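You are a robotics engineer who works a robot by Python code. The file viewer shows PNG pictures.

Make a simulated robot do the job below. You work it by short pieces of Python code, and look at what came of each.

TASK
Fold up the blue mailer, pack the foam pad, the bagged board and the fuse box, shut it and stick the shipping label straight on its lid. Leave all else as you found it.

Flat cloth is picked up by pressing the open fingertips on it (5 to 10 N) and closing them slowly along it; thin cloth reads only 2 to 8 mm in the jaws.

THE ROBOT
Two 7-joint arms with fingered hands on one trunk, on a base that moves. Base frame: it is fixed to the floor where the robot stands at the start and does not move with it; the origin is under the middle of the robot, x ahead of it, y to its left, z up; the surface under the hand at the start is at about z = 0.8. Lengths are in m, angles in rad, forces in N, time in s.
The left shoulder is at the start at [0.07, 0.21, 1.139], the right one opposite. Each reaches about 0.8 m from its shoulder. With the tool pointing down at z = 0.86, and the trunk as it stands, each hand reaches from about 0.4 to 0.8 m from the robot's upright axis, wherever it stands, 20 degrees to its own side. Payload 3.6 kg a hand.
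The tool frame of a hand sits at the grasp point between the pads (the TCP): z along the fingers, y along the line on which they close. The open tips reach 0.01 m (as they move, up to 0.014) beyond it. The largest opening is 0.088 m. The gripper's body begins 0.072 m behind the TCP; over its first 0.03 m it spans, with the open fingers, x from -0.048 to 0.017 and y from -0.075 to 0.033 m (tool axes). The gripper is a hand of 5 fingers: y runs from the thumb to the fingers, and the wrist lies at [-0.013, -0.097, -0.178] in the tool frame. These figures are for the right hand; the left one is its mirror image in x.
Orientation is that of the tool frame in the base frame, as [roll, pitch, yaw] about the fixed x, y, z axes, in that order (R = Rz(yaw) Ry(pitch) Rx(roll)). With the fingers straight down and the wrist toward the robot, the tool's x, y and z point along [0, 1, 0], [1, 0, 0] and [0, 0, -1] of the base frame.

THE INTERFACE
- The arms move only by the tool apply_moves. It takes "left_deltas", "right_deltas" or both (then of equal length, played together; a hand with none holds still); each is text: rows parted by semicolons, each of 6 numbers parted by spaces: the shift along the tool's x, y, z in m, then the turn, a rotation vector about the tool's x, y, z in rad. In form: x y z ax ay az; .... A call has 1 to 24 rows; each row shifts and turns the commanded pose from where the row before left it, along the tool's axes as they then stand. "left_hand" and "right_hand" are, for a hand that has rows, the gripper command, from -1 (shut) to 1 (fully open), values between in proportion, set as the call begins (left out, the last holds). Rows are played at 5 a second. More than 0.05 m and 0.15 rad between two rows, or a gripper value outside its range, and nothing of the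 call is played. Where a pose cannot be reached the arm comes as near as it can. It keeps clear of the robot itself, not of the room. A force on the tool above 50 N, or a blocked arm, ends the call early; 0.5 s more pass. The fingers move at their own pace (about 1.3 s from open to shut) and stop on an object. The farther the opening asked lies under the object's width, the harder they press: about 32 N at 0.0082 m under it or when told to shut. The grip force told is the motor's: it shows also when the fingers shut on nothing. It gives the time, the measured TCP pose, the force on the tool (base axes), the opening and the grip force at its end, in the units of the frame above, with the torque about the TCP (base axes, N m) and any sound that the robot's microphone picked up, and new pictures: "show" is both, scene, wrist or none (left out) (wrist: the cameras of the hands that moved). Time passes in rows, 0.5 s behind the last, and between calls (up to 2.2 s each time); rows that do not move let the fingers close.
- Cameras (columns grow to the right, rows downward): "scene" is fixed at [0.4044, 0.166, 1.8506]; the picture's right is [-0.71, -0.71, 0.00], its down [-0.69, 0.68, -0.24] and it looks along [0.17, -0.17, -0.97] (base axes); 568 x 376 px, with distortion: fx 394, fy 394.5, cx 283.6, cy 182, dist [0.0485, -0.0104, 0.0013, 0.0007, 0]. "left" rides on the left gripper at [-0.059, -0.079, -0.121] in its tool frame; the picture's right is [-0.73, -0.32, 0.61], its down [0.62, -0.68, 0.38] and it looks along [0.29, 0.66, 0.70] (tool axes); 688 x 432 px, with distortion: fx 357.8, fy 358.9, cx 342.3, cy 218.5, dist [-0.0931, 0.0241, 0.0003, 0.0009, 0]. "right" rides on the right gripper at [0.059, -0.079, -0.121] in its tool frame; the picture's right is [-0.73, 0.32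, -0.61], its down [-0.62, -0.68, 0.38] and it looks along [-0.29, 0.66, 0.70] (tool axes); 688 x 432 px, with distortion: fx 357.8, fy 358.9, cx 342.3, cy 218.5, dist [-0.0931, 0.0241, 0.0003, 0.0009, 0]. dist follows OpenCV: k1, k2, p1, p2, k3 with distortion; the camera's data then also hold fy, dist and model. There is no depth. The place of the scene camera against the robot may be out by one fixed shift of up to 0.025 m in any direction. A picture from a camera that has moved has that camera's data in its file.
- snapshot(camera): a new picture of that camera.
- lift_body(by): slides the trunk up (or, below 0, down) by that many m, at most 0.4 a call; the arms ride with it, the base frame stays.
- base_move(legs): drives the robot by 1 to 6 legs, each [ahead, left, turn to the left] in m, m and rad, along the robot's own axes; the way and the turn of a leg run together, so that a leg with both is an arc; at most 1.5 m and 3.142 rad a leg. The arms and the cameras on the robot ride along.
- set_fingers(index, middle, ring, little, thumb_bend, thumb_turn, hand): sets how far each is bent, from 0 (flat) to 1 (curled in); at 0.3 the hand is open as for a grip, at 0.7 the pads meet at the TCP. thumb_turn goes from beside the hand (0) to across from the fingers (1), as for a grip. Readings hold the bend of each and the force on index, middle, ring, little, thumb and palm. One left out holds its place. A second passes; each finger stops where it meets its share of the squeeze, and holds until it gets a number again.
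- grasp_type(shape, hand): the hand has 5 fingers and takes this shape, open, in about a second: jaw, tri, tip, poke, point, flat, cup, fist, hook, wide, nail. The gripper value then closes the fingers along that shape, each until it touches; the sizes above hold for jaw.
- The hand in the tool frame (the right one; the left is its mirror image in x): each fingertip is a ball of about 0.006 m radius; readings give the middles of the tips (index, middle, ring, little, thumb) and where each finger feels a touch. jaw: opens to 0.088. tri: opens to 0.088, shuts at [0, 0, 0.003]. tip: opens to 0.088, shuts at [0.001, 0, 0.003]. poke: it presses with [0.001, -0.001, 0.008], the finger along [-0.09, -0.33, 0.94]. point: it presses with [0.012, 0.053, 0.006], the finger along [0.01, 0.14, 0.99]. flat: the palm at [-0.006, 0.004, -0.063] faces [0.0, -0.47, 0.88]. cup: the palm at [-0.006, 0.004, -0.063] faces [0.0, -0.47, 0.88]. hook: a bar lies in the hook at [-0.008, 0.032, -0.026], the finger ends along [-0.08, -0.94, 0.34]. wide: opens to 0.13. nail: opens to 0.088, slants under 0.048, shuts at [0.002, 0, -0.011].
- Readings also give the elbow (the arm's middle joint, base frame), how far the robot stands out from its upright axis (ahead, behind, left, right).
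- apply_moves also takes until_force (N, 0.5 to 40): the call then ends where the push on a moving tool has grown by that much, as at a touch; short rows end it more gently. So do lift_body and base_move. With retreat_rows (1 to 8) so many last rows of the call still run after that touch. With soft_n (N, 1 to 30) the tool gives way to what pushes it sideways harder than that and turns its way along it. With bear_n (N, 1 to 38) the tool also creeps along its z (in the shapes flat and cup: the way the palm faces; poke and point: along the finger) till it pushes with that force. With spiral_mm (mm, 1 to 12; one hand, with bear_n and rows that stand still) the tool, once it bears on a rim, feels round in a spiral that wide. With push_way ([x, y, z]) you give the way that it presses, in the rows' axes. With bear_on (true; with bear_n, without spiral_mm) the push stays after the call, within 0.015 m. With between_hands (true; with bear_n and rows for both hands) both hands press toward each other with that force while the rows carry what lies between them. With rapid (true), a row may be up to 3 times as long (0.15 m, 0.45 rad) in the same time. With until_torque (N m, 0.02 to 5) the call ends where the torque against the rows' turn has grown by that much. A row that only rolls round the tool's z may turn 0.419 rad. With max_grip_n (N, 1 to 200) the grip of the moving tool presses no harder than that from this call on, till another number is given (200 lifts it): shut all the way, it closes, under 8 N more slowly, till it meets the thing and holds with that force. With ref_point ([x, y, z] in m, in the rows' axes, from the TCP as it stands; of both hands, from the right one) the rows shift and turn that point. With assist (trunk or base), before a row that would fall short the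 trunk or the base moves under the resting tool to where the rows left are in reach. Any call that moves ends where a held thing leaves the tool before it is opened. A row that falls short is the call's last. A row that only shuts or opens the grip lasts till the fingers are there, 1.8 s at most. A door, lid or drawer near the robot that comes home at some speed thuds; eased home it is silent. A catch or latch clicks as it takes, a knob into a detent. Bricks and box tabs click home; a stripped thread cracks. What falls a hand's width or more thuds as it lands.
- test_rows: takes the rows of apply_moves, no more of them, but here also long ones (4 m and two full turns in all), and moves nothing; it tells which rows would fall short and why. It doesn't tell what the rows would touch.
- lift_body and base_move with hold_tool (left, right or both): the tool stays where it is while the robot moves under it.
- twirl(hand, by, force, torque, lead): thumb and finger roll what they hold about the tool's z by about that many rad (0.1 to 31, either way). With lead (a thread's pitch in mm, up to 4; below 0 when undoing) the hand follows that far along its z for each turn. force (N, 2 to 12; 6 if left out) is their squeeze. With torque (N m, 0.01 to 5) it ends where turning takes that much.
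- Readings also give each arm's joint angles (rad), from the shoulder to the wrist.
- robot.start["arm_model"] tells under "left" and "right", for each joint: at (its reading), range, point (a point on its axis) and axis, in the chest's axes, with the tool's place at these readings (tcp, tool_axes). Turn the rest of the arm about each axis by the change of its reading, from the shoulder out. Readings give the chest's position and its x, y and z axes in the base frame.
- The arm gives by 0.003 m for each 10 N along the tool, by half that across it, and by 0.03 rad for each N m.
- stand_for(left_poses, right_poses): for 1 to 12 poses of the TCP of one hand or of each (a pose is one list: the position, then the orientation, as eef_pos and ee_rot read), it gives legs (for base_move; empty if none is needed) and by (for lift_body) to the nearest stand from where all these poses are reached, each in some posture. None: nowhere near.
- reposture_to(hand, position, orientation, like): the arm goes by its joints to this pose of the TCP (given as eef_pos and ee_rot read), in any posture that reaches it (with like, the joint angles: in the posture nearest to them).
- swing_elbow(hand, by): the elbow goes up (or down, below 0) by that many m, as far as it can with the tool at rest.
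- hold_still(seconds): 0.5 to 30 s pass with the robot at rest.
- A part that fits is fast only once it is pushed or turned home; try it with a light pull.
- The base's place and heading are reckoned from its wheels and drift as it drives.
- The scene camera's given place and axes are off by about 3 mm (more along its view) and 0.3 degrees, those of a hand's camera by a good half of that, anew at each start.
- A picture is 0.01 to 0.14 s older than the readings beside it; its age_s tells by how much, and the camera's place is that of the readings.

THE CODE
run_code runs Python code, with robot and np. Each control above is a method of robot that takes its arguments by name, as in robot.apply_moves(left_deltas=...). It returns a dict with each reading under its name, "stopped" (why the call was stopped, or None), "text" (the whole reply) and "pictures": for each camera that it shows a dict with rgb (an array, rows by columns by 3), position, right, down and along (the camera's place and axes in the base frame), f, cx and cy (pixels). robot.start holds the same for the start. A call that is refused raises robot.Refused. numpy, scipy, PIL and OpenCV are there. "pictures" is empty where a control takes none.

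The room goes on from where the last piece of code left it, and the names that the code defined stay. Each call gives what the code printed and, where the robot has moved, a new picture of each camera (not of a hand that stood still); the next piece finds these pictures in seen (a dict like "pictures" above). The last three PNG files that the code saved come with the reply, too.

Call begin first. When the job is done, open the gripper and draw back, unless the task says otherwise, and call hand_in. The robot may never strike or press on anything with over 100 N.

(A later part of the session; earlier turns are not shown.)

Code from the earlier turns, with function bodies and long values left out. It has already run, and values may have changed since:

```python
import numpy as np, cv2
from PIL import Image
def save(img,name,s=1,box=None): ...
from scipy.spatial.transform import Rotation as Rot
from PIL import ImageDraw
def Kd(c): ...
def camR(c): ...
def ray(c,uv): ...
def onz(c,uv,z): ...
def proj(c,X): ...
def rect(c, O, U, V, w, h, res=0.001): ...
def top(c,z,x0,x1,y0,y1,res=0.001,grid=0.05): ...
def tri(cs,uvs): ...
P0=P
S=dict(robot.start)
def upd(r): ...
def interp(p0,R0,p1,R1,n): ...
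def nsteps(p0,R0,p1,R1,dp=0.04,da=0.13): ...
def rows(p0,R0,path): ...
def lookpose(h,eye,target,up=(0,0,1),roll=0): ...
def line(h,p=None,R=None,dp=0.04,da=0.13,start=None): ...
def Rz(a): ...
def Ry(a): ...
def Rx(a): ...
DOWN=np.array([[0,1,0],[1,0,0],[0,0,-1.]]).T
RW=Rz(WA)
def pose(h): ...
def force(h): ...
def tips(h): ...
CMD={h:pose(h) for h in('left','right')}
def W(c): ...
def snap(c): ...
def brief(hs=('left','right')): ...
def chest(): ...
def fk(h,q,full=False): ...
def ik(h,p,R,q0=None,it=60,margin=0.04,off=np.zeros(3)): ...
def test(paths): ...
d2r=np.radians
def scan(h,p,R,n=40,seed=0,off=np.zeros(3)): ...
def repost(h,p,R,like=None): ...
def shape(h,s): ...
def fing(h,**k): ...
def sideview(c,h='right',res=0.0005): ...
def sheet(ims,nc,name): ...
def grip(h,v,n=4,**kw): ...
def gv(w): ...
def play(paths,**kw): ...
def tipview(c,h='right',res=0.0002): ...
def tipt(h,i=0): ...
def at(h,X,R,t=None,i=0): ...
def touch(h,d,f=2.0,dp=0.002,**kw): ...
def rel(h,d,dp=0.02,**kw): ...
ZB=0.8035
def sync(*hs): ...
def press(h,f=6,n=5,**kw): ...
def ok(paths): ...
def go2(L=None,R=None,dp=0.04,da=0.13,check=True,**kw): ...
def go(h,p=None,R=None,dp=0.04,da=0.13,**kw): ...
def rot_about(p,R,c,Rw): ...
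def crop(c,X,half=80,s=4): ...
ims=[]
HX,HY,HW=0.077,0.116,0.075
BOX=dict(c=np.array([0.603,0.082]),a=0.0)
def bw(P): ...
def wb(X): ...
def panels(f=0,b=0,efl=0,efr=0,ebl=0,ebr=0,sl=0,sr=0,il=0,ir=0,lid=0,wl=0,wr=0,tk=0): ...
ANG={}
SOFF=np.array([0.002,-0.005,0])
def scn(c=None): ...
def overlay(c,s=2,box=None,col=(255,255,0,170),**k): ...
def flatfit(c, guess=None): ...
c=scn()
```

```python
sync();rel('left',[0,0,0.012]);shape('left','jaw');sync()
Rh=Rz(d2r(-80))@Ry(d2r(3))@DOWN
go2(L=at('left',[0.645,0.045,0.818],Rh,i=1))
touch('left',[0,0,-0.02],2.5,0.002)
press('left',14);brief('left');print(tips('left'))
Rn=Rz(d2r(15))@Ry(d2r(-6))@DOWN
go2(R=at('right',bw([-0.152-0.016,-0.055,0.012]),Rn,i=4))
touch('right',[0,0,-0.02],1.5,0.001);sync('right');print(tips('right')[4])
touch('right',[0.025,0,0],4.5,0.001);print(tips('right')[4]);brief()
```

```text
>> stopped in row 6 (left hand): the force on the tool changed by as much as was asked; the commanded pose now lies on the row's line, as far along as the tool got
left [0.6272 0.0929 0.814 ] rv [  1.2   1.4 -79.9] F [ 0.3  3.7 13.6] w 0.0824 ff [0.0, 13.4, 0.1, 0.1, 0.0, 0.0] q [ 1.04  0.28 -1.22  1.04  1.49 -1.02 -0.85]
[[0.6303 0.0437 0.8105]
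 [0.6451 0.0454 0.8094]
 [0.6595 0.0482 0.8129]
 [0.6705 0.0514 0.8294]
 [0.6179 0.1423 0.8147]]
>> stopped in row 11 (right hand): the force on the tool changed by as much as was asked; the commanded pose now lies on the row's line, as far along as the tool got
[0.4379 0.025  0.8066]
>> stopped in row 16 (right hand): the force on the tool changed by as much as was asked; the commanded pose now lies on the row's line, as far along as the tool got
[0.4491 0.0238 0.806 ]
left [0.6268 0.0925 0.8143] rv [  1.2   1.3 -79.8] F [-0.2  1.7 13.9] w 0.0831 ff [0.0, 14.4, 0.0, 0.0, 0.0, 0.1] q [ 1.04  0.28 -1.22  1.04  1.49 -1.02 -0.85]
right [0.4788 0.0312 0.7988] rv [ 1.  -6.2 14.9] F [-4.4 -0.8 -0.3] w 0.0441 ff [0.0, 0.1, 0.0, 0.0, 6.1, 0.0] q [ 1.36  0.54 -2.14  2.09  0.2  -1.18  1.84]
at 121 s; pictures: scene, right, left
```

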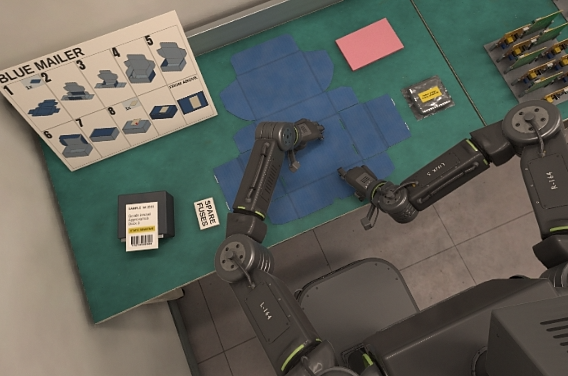

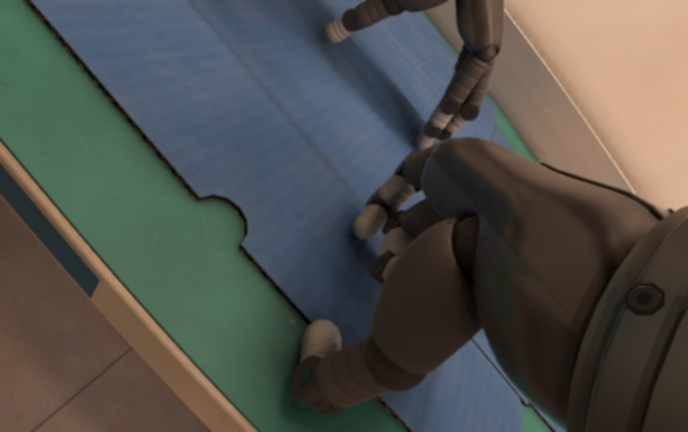

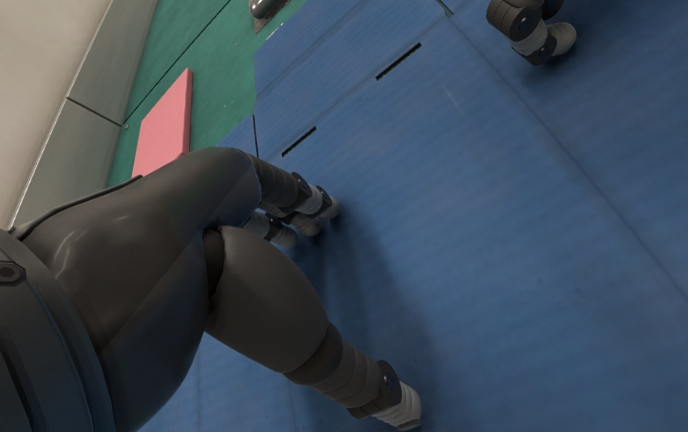

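```python
def edgelift(h,inw,r,angs,fi=4,ft=6.0,gain=0.0005,rotf=0.0,st=None,pic=None,fmin=1.0):
    # inw: horizontal unit vector from the edge toward the hinge
    inw=np.array(inw,float);Z=np.array([0,0,1.]);ax=np.cross(Z,inw)
    if st is None:
        p0,R0=CMD[h];st=dict(p0=p0.copy(),R0=R0.copy(),d=0.0,a=0.0,c=p0+R0@tipt(h,fi))
    ims=[]
    for a in angs:
        path=[]
        f=S[h+'_finger forces'][fi];dn=st['d']+np.clip((ft-f)*gain,-0.0015,0.002)
        n=max(2,int(np.ceil(abs(a-st['a'])/2.0)))
        for k in range(1,n+1):
            t=d2r(st['a']+(a-st['a'])*k/n);d=st['d']+(dn-st['d'])*min(1,2*k/n)
            D=inw*(r-(r-d)*np.cos(t))+Z*(r-d)*np.sin(t)
            p,R=rot_about(st['p0'],st['R0'],st['c'],Rot.from_rotvec(ax*t*rotf).as_matrix())
            path.append((p+D,R))
        rr=play({h:path});st['d']=dn;st['a']=a
        print(a,'d %.1f'%(dn*1000),tips(h)[fi],force(h).round(1),S[h+'_finger forces'][fi])
        if pic: ims.append(Image.fromarray(snap(pic)['rgb']))
        if rr['stopped'] or S[h+'_finger forces'][fi]<fmin: break
    if ims: sheet([im.resize((516,324)) for im in ims],3,'a.png')
    return st
inw=Rz(BOX['a'])@[1,0,0]
st=edgelift('right',inw,0.075,[3,6,10,15,21,28],pic='right');brief()
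```

```text
3 d -0.0 [0.4496 0.0249 0.8103] [-6.   0.7 -1.2] 6.2
6 d -0.1 [0.4501 0.0241 0.814 ] [-5.1 -1.1 -1.2] 6.6
10 d -0.4 [0.4519 0.0236 0.8185] [-4.3  0.2 -1.8] 6.6
15 d -0.7 [0.4522 0.0256 0.8247] [-3.3 -0.3 -3.3] 6.5
21 d -1.0 [0.4533 0.0243 0.8349] [-3.7  0.7 -2.8] 5.7
28 d -0.8 [0.458  0.0238 0.842 ] [-4.7 -1.5 -1.4] 6.7
left [0.6282 0.0925 0.8155] rv [  1.    1.3 -79.9] F [-0.6  1.5 13.9] w 0.0832 ff [0.0, 14.0, 0.0, 0.0, 0.1, 0.0] q [ 1.04  0.28 -1.22  1.04  1.49 -1.02 -0.85]
right [0.4872 0.0324 0.8331] rv [ 0.7 -6.2 14.8] F [-4.7 -1.5 -1.4] w 0.044 ff [0.0, 0.1, 0.0, 0.0, 6.7, 0.0] q [ 1.43  0.57 -2.1   2.15  0.29 -1.19  1.79]
at 128 s; pictures: scene, right, a.png
```

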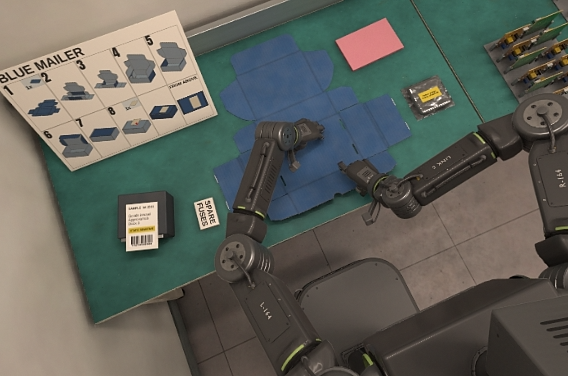

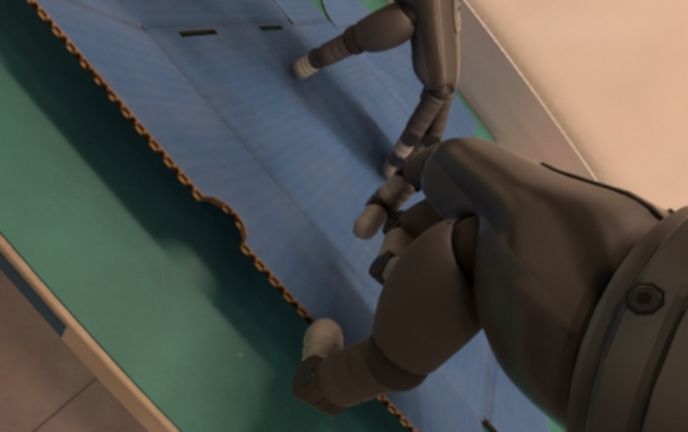

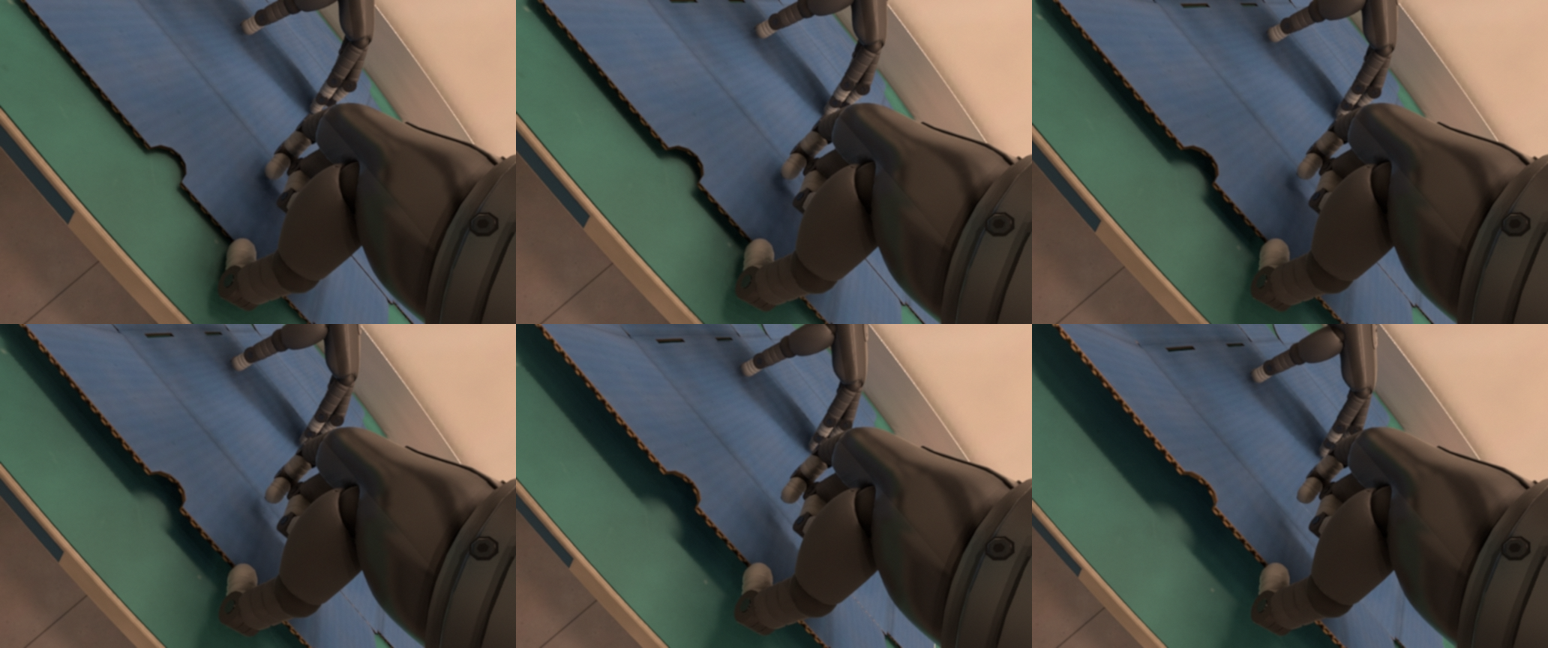

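```python
ANG['f']=28
cl=snap('left');cr=snap('right');c=scn()
overlay(c,4,(190,20,430,240)).save('a.png');overlay(cr,2).save('b.png');overlay(cl,2).save('c.png')
r=upd(robot.hold_still(seconds=1));print(RW.T@np.array(S['right_mean force']),RW.T@np.array(S['left_mean force']),S['right_finger forces'],S['right_touch'])
```

```text
[-4.9923 -1.0408 -1.91  ] [-0.3156  2.1627 13.37  ] [0.1, 0.0, 0.0, 0.0, 6.2, 0.1] [None, None, None, None, [-0.0012, -0.0252, -0.0062]]
at 129 s; pictures: scene, a.png, b.png, c.png
```

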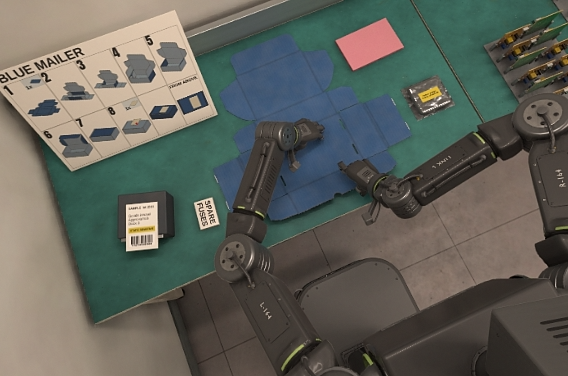

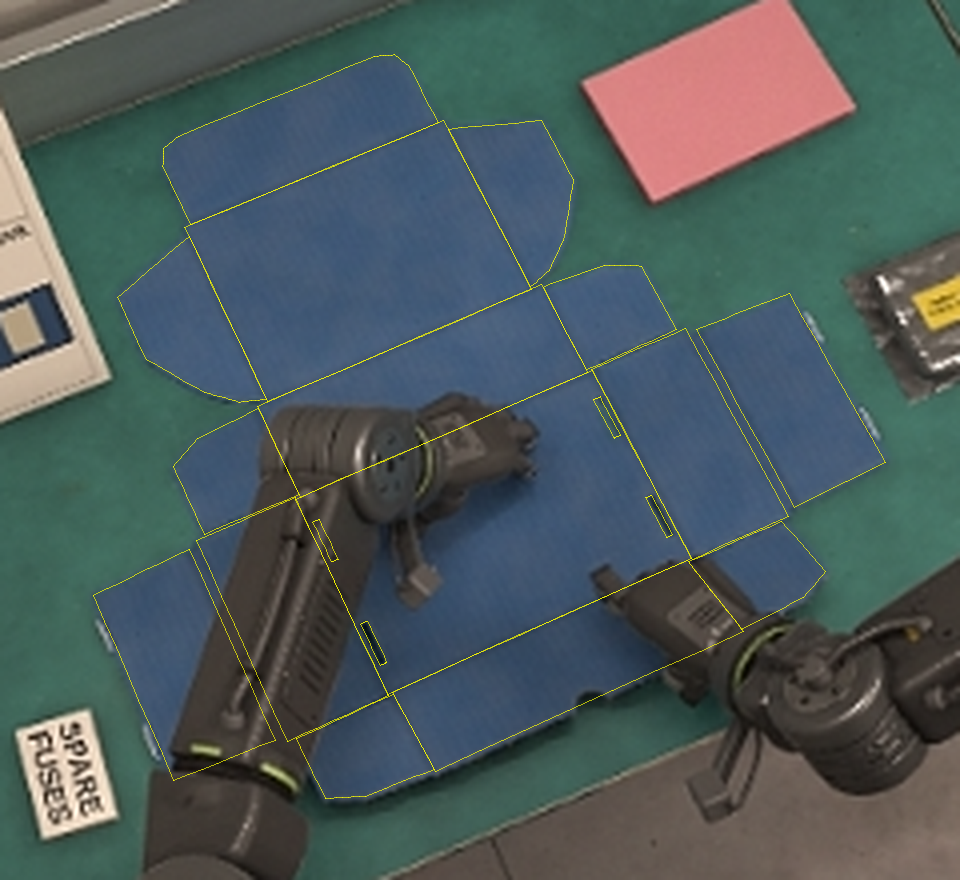

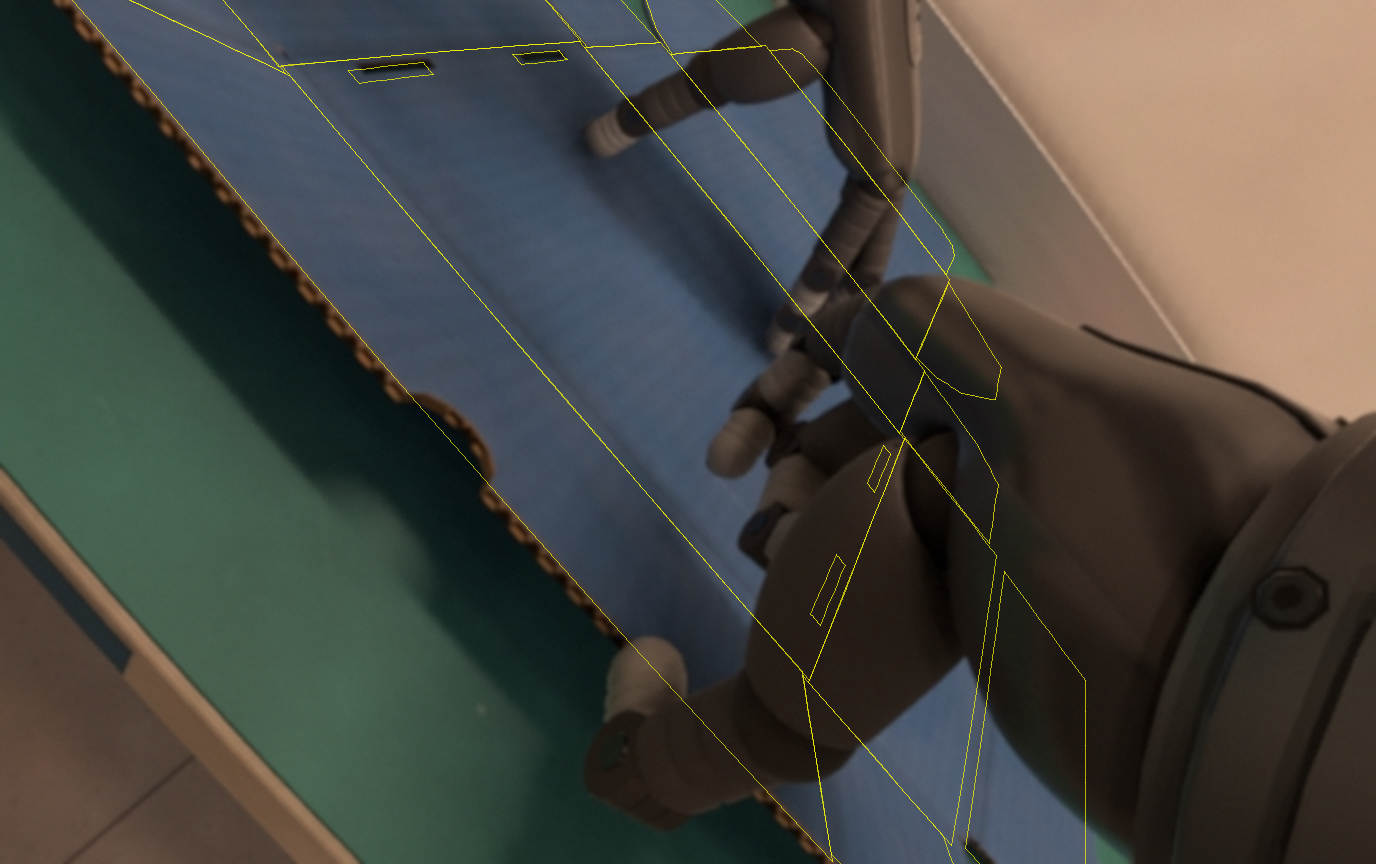

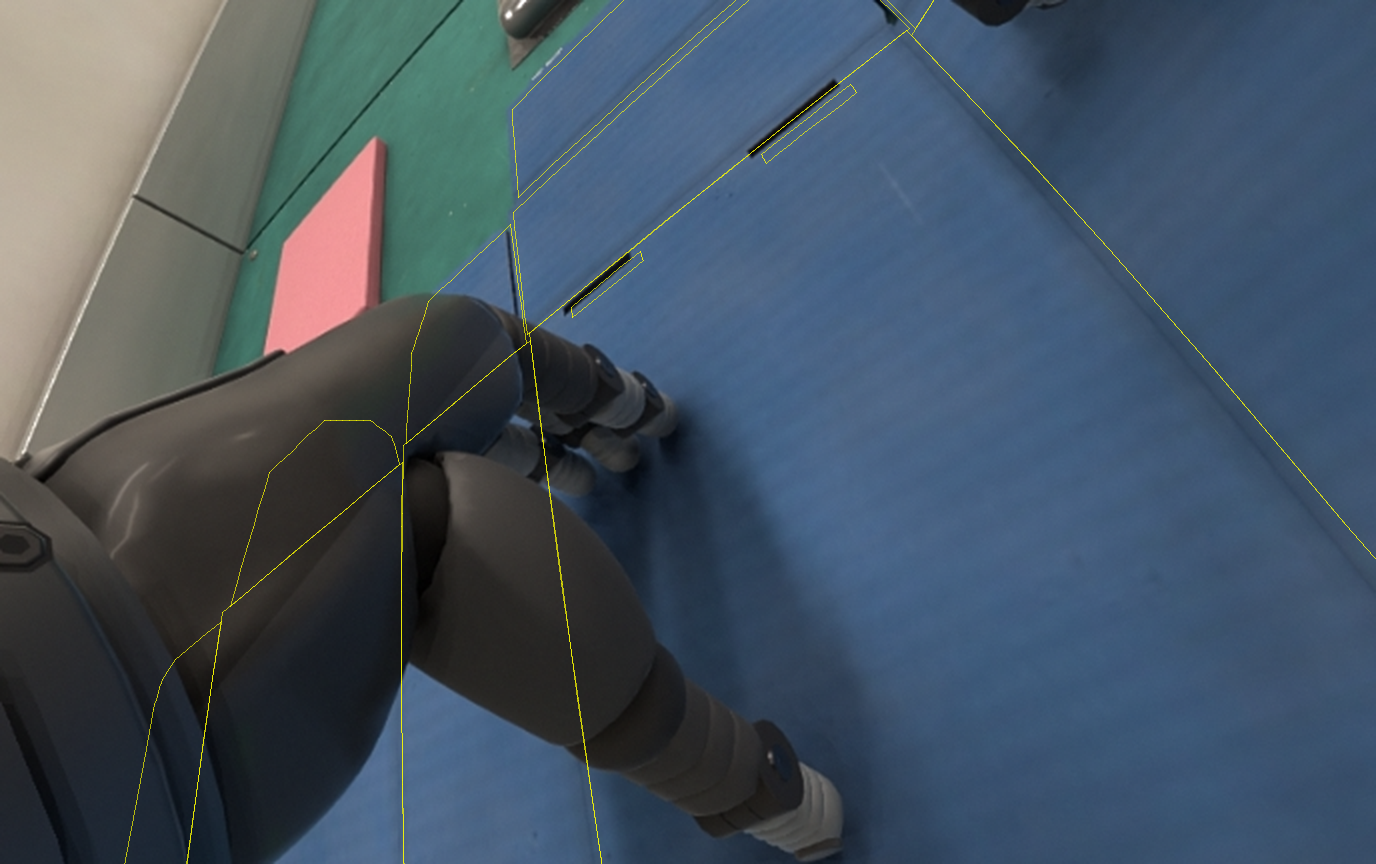

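```python
def mf(h,t=0.6):
    upd(robot.hold_still(seconds=t));return RW.T@np.array(S[h+'_mean force'])
for a in[36,44,52,60,68,76]:
    st=edgelift('right',inw,0.075,[a],ft=7.0,st=st)
    F=mf('right');p,R=pose('right');C=p+R@np.array(S['right_touch'][4]) if S.get('right_touch') and S['right_touch'][4] else tips('right')[4]
    rv=C-bw([-HX,-0.055,0]);print('   F',F.round(1),'M',np.cross(rv,-F)[1].round(3),'ang',np.degrees(np.arctan2(rv[2],-rv[0])).round(1),np.linalg.norm(rv[[0,2]]).round(4))
    if S['right_finger forces'][4]<1:break
ANG['f']=a;overlay(snap('right'),1.5).save('b.png');brief()
```

```text
36 d -0.4 [0.462  0.0251 0.8483] [-3.9 -0.7 -1.6] 6.4
   F [-4.4 -0.8 -2. ] M 0.293 ang 33.1 0.0722
44 d -0.0 [0.4694 0.0242 0.8598] [-4.3  0.1 -1.9] 5.9
   F [-4.1  0.4 -1.3] M 0.278 ang 42.5 0.0738
52 d 0.8 [0.4785 0.025  0.8645] [-3.1 -0.  -1.3] 5.0
   F [-3.2 -0.8 -2. ] M 0.265 ang 50.6 0.0718
60 d 1.9 [0.4879 0.0244 0.8708] [-3.6 -2.1 -0.7] 5.6
   F [-3.8 -1.9 -0.1] M 0.235 ang 59.5 0.0708
68 d 2.6 [0.4964 0.0257 0.8747] [-4.2 -1.6  1.7] 5.8
   F [-4.  -1.1  2.4] M 0.198 ang 68.3 0.0712
76 d 3.3 [0.5076 0.0263 0.8785] [-4.1 -1.5  3.5] 5.8
   F [-3.6 -0.7  3.6] M 0.198 ang 77.6 0.0718
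left [0.6273 0.0937 0.8128] rv [  1.2   1.3 -79.7] F [ 1.1  2.6 13.6] w 0.0829 ff [0.0, 13.4, 0.1, 0.1, 0.0, 0.0] q [ 1.03  0.28 -1.22  1.03  1.49 -1.01 -0.86]
right [0.5376 0.0326 0.8703] rv [ 1.  -6.  14.9] F [-4.3 -0.7  3.3] w 0.044 ff [0.0, 0.0, 0.1, 0.1, 5.5, 0.0] q [ 1.55  0.56 -2.06  2.05  0.46 -1.07  1.69]
at 141 s; pictures: scene, right, b.png
```

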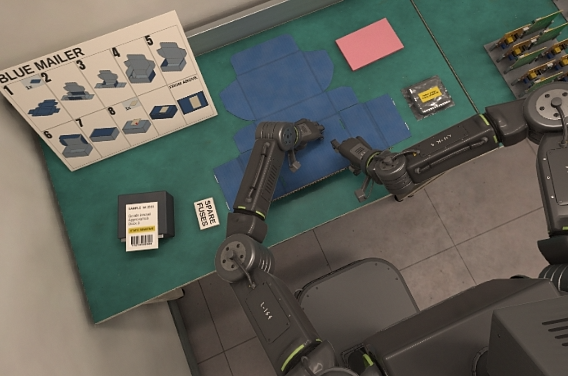

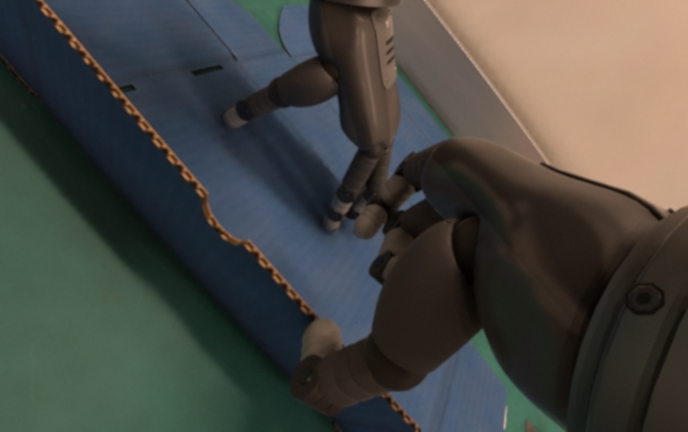

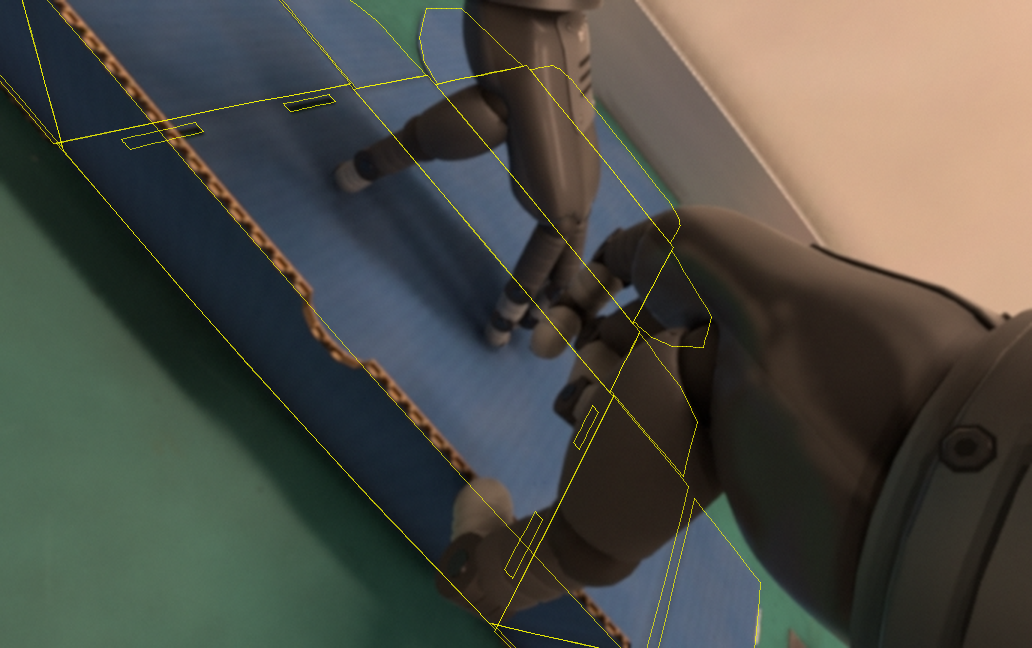

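```python
ims=[]
for k in range(5):
    rel('right',[-0.007,0,-0.0005-0.0007*k],0.0035)
    F=mf('right');print(tips('right')[4],F.round(1),S['right_finger forces'][4])
    if S['right_finger forces'][4]<0.3: break
rel('right',[-0.025,0,0.03])
def hingeang(c,uv,o,ax,d0,r):
    # angle of a panel whose free edge (radius r about the hinge o, ax) shows at pixel uv; d0 = direction at 0, up = +z
    v=ray(c,uv)[0];p=np.array(c['position'])-o
    P=np.eye(3)-np.outer(ax,ax);a=P@v;b=P@p
    ts=np.roots([a@a,2*a@b,b@b-r*r]);out=[]
    for t in np.sort(ts.real):
        X=p+t*v;out.append((round(np.degrees(np.arctan2(X[2],X@d0)),1),round(X@ax,3)))
    return out
cr=snap('right');overlay(cr,2,f=45).save('b.png')
```

```text
[0.5    0.0248 0.8768] [-1.8 -0.8  0.2] 2.6
[0.4945 0.0275 0.8748] [-1.5 -0.  -0.6] 1.8
[0.4883 0.0263 0.8756] [-0.1  0.2  0.2] 0.0
at 146 s; pictures: scene, right, b.png
```

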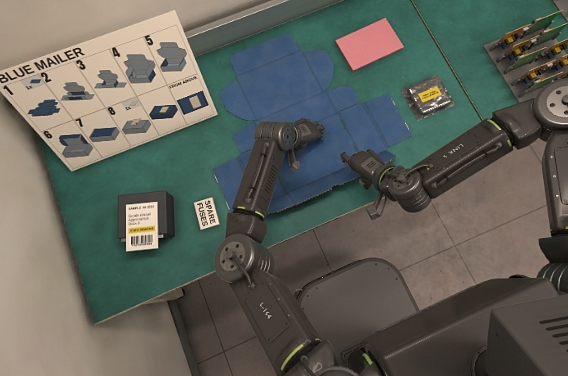

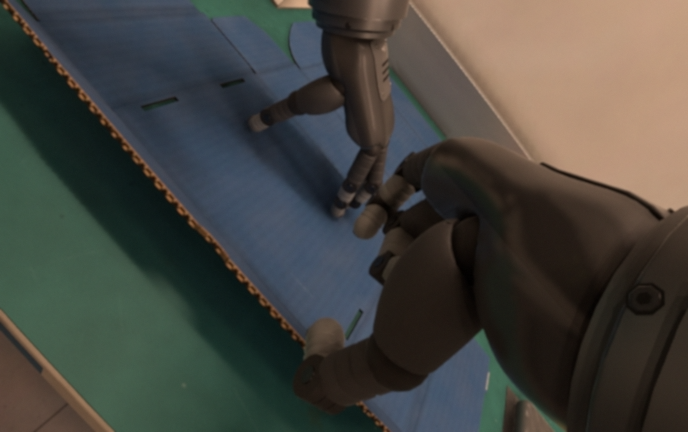

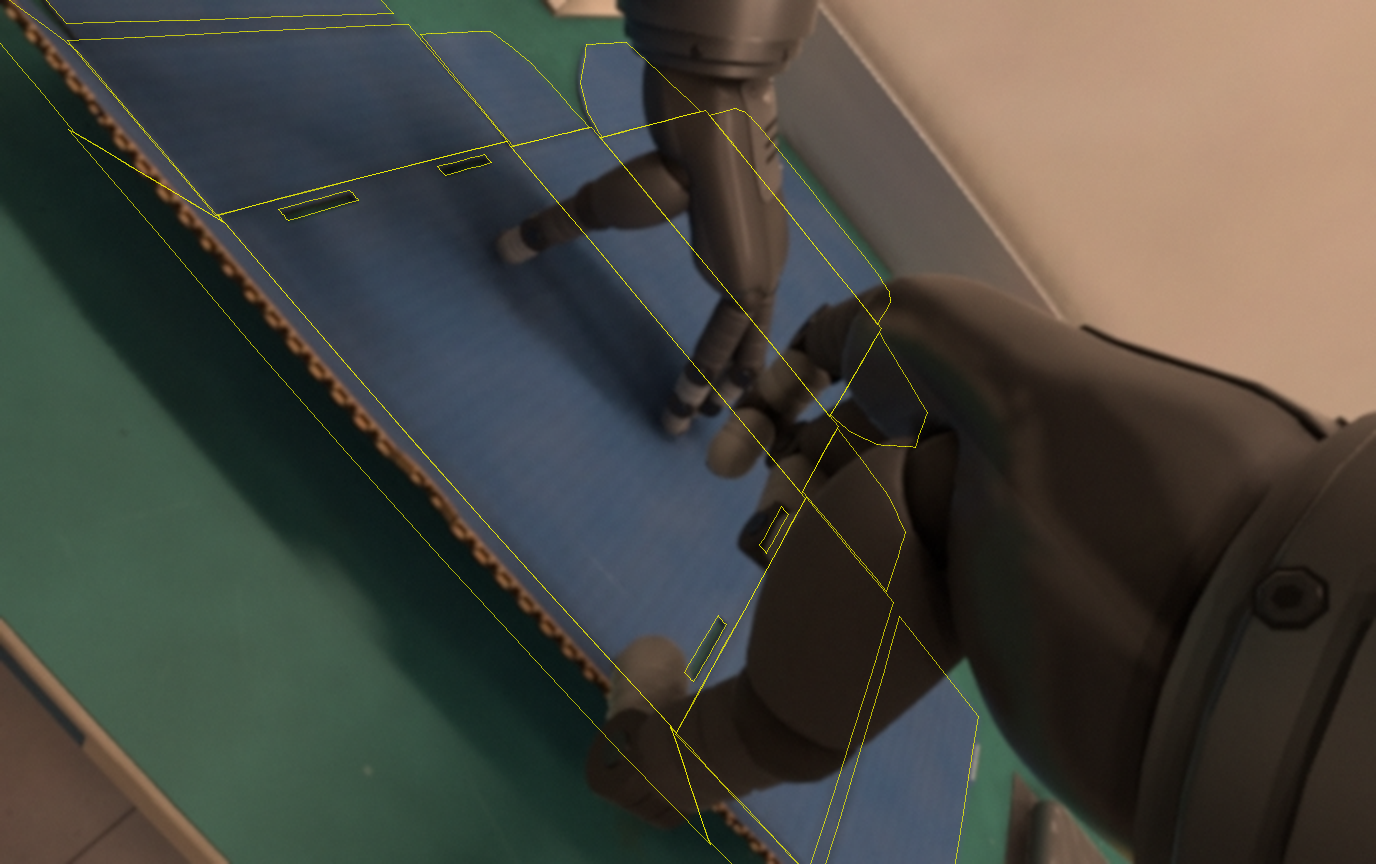

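```python
def ang_front(c,uv): return hingeang(c,uv,bw([-HX,0,0]),Rz(BOX['a'])@[0,1,0],Rz(BOX['a'])@[-1,0,0],0.075)
print(ang_front(cr,[95,103]),ang_front(cr,[280,319]))
upd(robot.hold_still(seconds=15));c2=snap('right')
a=np.concatenate([cr['rgb'][60:200,50:190],c2['rgb'][60:200,50:190]],1);save(a,'a.png',4)
```

```text
[(np.float64(52.2), np.float64(0.082)), (np.float64(-120.2), np.float64(0.165))] [(np.float64(51.0), np.float64(-0.049)), (np.float64(-118.0), np.float64(-0.078))]
at 161 s; pictures: scene, a.png
```

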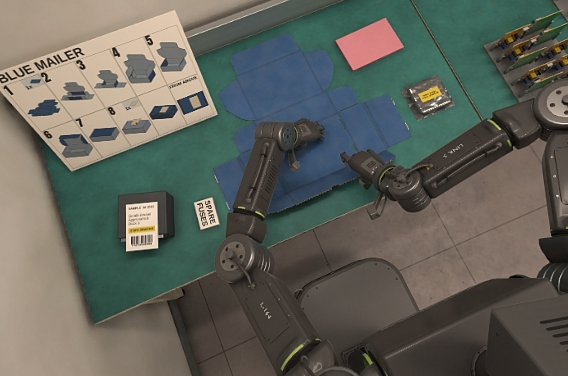

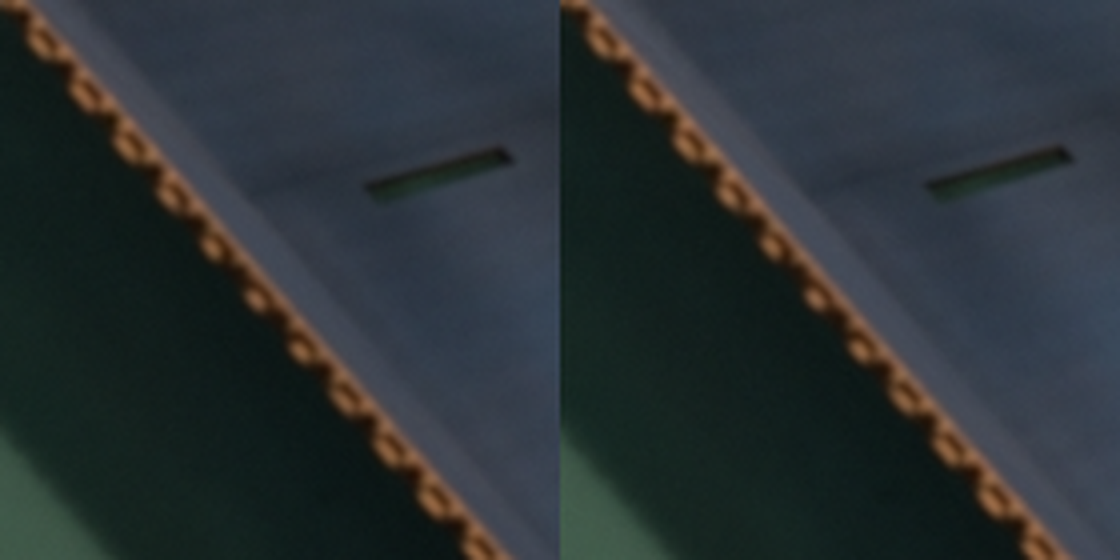

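```python
ZV=np.array([0,0,1.])
def ballpath(h,o,d0,n0,r,angs,R,t,off):
    # ball centre on the outer face of a panel: hinge point o, direction d0 and inner normal n0 at angle 0
    out=[]
    for i,a in enumerate(angs):
        c,s=np.cos(d2r(a)),np.sin(d2r(a));d=d0*c+n0*s;n=-d0*s+n0*c
        rr=r[i] if np.ndim(r) else r
        RR=R[i] if isinstance(R,list) else R
        out.append((o+rr*d-off*n-RR@t,RR))
    return out
def bx(): return Rz(BOX['a'])@np.array([1.,0,0])
def by(): return Rz(BOX['a'])@np.array([0,1.,0])
sync('right')
Rn=Rz(d2r(14))@Ry(d2r(-10))@DOWN;tt=tipt('right',4)
o=bw([-HX,-0.097,0])
pp=ballpath('right',o,-bx(),ZV,0.066,np.arange(40,112,3.),Rn,tt,0.0095)
go('right',pp[0][0]+[-0.025,0,0.02],Rn);go('right',pp[0][0]+[-0.015,0,0],Rn);sync('right');go('right',*pp[0])
ok({'right':pp})
play({'right':pp[1:17]});print(tips('right')[4],mf('right'),S['right_finger forces'],S.get('right_touch'))
play({'right':pp[17:]});print(tips('right')[4],mf('right'),S['right_finger forces'],S.get('right_touch'))
cr=snap('right');overlay(cr,1.5,f=109).save('a.png')
play({'right':pp[::-1][1:13]});rel('right',[-0.01,0,0.035])
cr=snap('right');overlay(cr,1.5,f=87).save('b.png');brief()
```

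```text
[ 0.5155 -0.0156  0.8695] [-1.7372  0.4938 -1.31  ] [0.1, 0.0, 0.0, 0.0, 2.3, 0.0] [None, None, None, None, [-0.0011, -0.0239, -0.0106]]
[ 0.5375 -0.016   0.8696] [-3.5846  0.3331 -0.06  ] [0.0, 0.0, 0.1, 0.0, 3.1, 0.0] [None, None, None, None, [-0.0025, -0.0252, -0.0035]]
left [0.6274 0.0928 0.8123] rv [  1.2   1.2 -79.9] F [-0.8  1.3 14.1] w 0.0833 ff [0.0, 13.9, 0.0, 0.1, 0.1, 0.0] q [ 1.04  0.28 -1.22  1.04  1.49 -1.02 -0.85]
right [ 0.5165 -0.0108  0.8918] rv [  1.4 -10.1  14. ] F [0.8 0.6 0.1] w 0.0432 ff [0.0, 0.1, 0.0, 0.0, 0.1, 0.0] q [ 1.6   0.74 -2.1   2.23  0.34 -1.11  1.72]
at 175 s; pictures: scene, right, a.png, b.png
```

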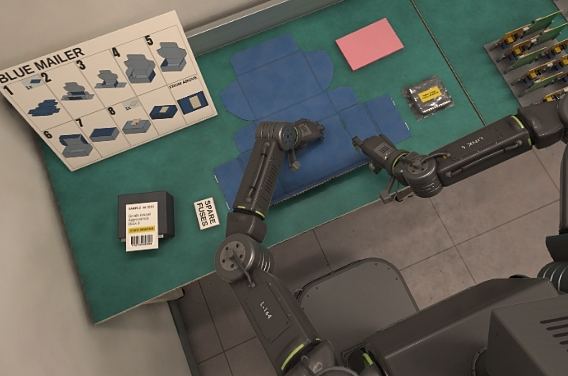

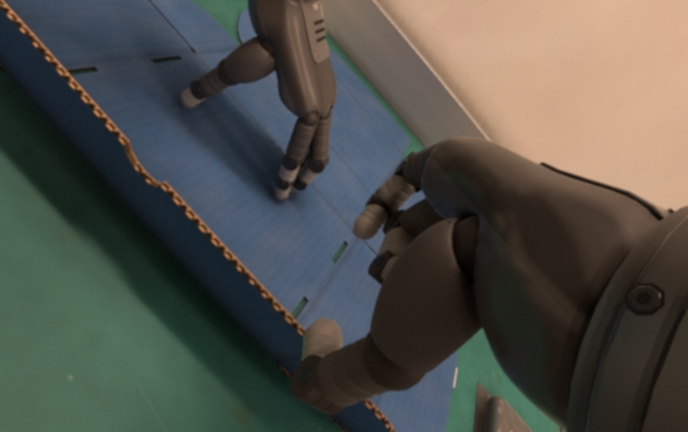

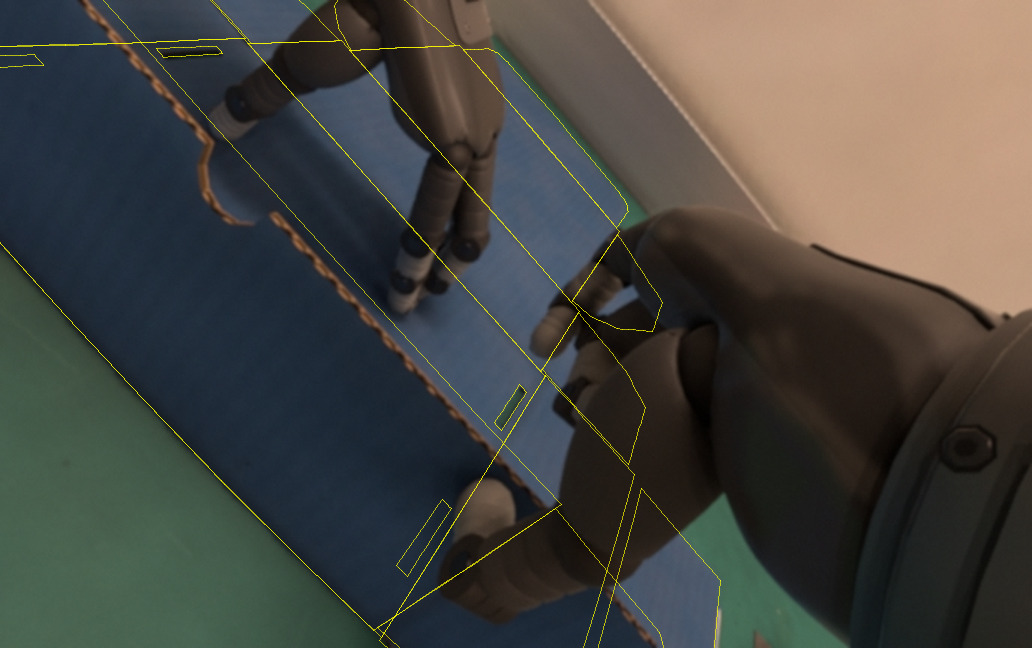

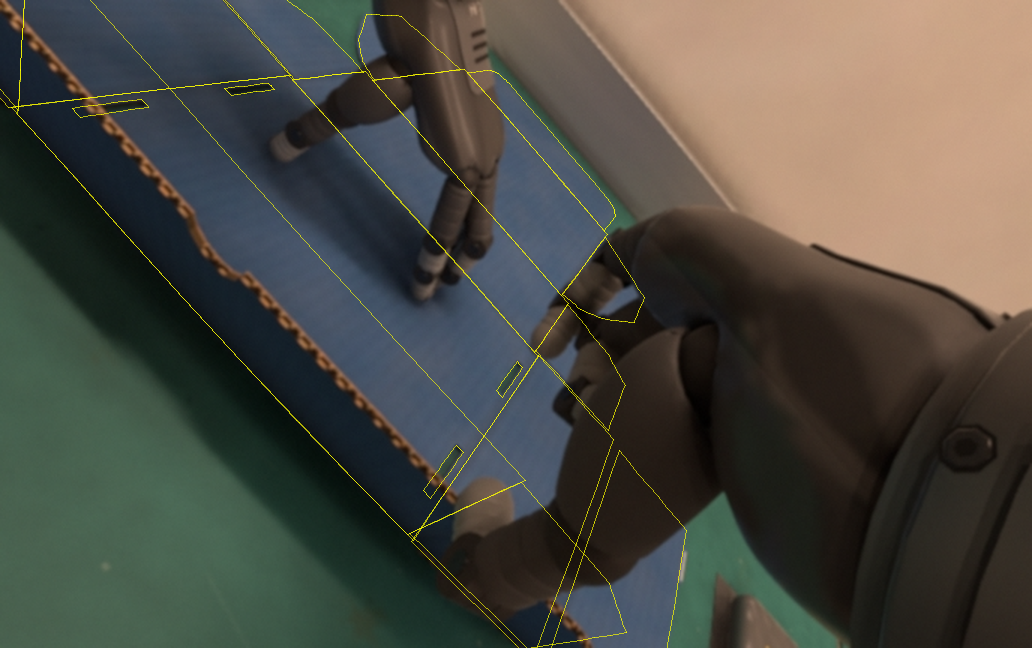

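```python
def brown(c):
    g=c['rgb'].astype(float);r,gg,b=g[...,0],g[...,1],g[...,2]
    return (r>90)&(r>1.3*gg)&(gg>1.2*b)&(r>1.75*b)
def edgeang(c,o,ax,d0,n0,r,lim,rng=(0,180),m=None):
    m=brown(c) if m is None else m
    vv,uu=np.nonzero(m)
    if len(uu)==0: return None
    v=ray(c,np.c_[uu,vv]);p=np.array(c['position'])-o
    P=np.eye(3)-np.outer(ax,ax);a=v@P;b=P@p
    A=(a*a).sum(1);B=2*a@b;C=b@b-r*r;D=B*B-4*A*C;k=D>0
    out=[]
    for sg in(-1,1):
        t=(-B[k]+sg*np.sqrt(D[k]))/(2*A[k]);X=p+t[:,None]*v[k]
        an=np.degrees(np.arctan2(X@n0,X@d0));l=X@ax
        s=(l>lim[0])&(l<lim[1])&(an>rng[0])&(an<rng[1])&(t>0);out.append(np.c_[an[s],l[s]])
    out=np.concatenate(out)
    if len(out)<5: return None
    h,e=np.histogram(out[:,0],np.arange(rng[0],rng[1]+1,1.));h=np.convolve(h,[1,1,1],'same');pk=e[h.argmax()]+0.5
    s=abs(out[:,0]-pk)<3
    return round(float(np.median(out[s,0])),1),int(s.sum()),len(out)
def front_ang(c,rng=(30,140)): return edgeang(c,bw([-HX,0,-0.001]),by(),-bx(),ZV,0.076,(-0.11,0.11),rng)
print(front_ang(cr))
pp=ballpath('right',o,-bx(),ZV,0.066,np.arange(64,125,3.),Rn,tt,0.0095)
go('right',pp[0][0]+[-0.01,0,0.02],Rn);sync('right');go('right',*pp[0])
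ok({'right':pp})
play({'right':pp[1:]});print(tips('right')[4],mf('right'),S['right_finger forces'],S.get('right_touch'))
cr=snap('right');print(front_ang(cr))
play({'right':pp[::-1][1:18]});rel('right',[-0.01,0,0.035])
cr=snap('right');print(front_ang(cr));brief()
```

```text
(70.2, 1645, 1645)
[ 0.5564 -0.0136  0.8629] [-4.0712 -1.4228 -0.98  ] [0.0, 0.0, 0.0, 0.0, 4.6, 0.1] [None, None, None, None, [-0.0019, -0.0255, -0.0039]]
(107.7, 49, 62)
(85.6, 946, 1040)
left [0.6277 0.0925 0.8141] rv [  1.1   1.3 -79.7] F [ 0.7  1.6 13.6] w 0.0881 ff [0.0, 13.7, 0.0, 0.1, 0.1, 0.0] q [ 1.04  0.28 -1.22  1.04  1.49 -1.01 -0.85]
right [ 0.5227 -0.0077  0.8913] rv [ 1.  -9.6 14. ] F [ 0.8 -0.   0. ] w 0.0435 ff [0.0, 0.0, 0.0, 0.0, 0.0, 0.0] q [ 1.6   0.72 -2.1   2.21  0.36 -1.1   1.72]
at 186 s; pictures: scene, right, left
```

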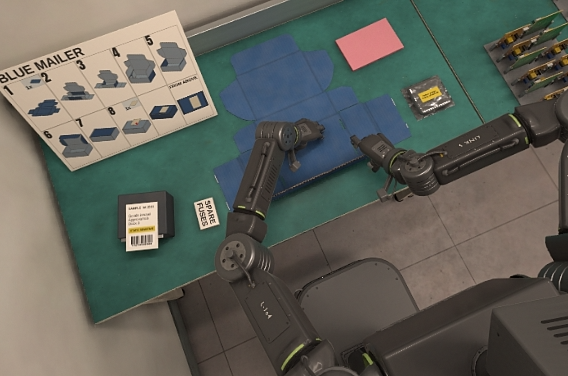

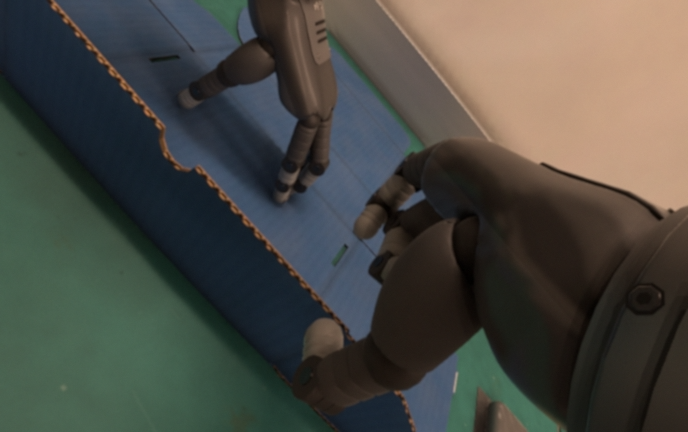

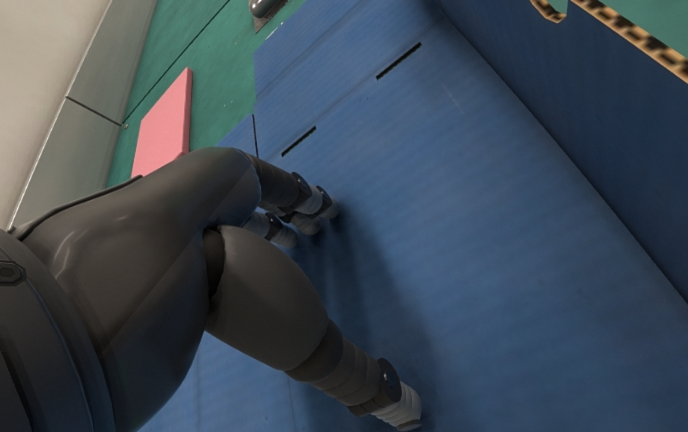

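```python
cl=snap('left');print(front_ang(cl))
ANG['f']=86
overlay(cl,1.5).save('a.png');overlay(cr,1.5).save('b.png')
```

```text
(89.2, 554, 613)
at 186 s; pictures: a.png, b.png
```

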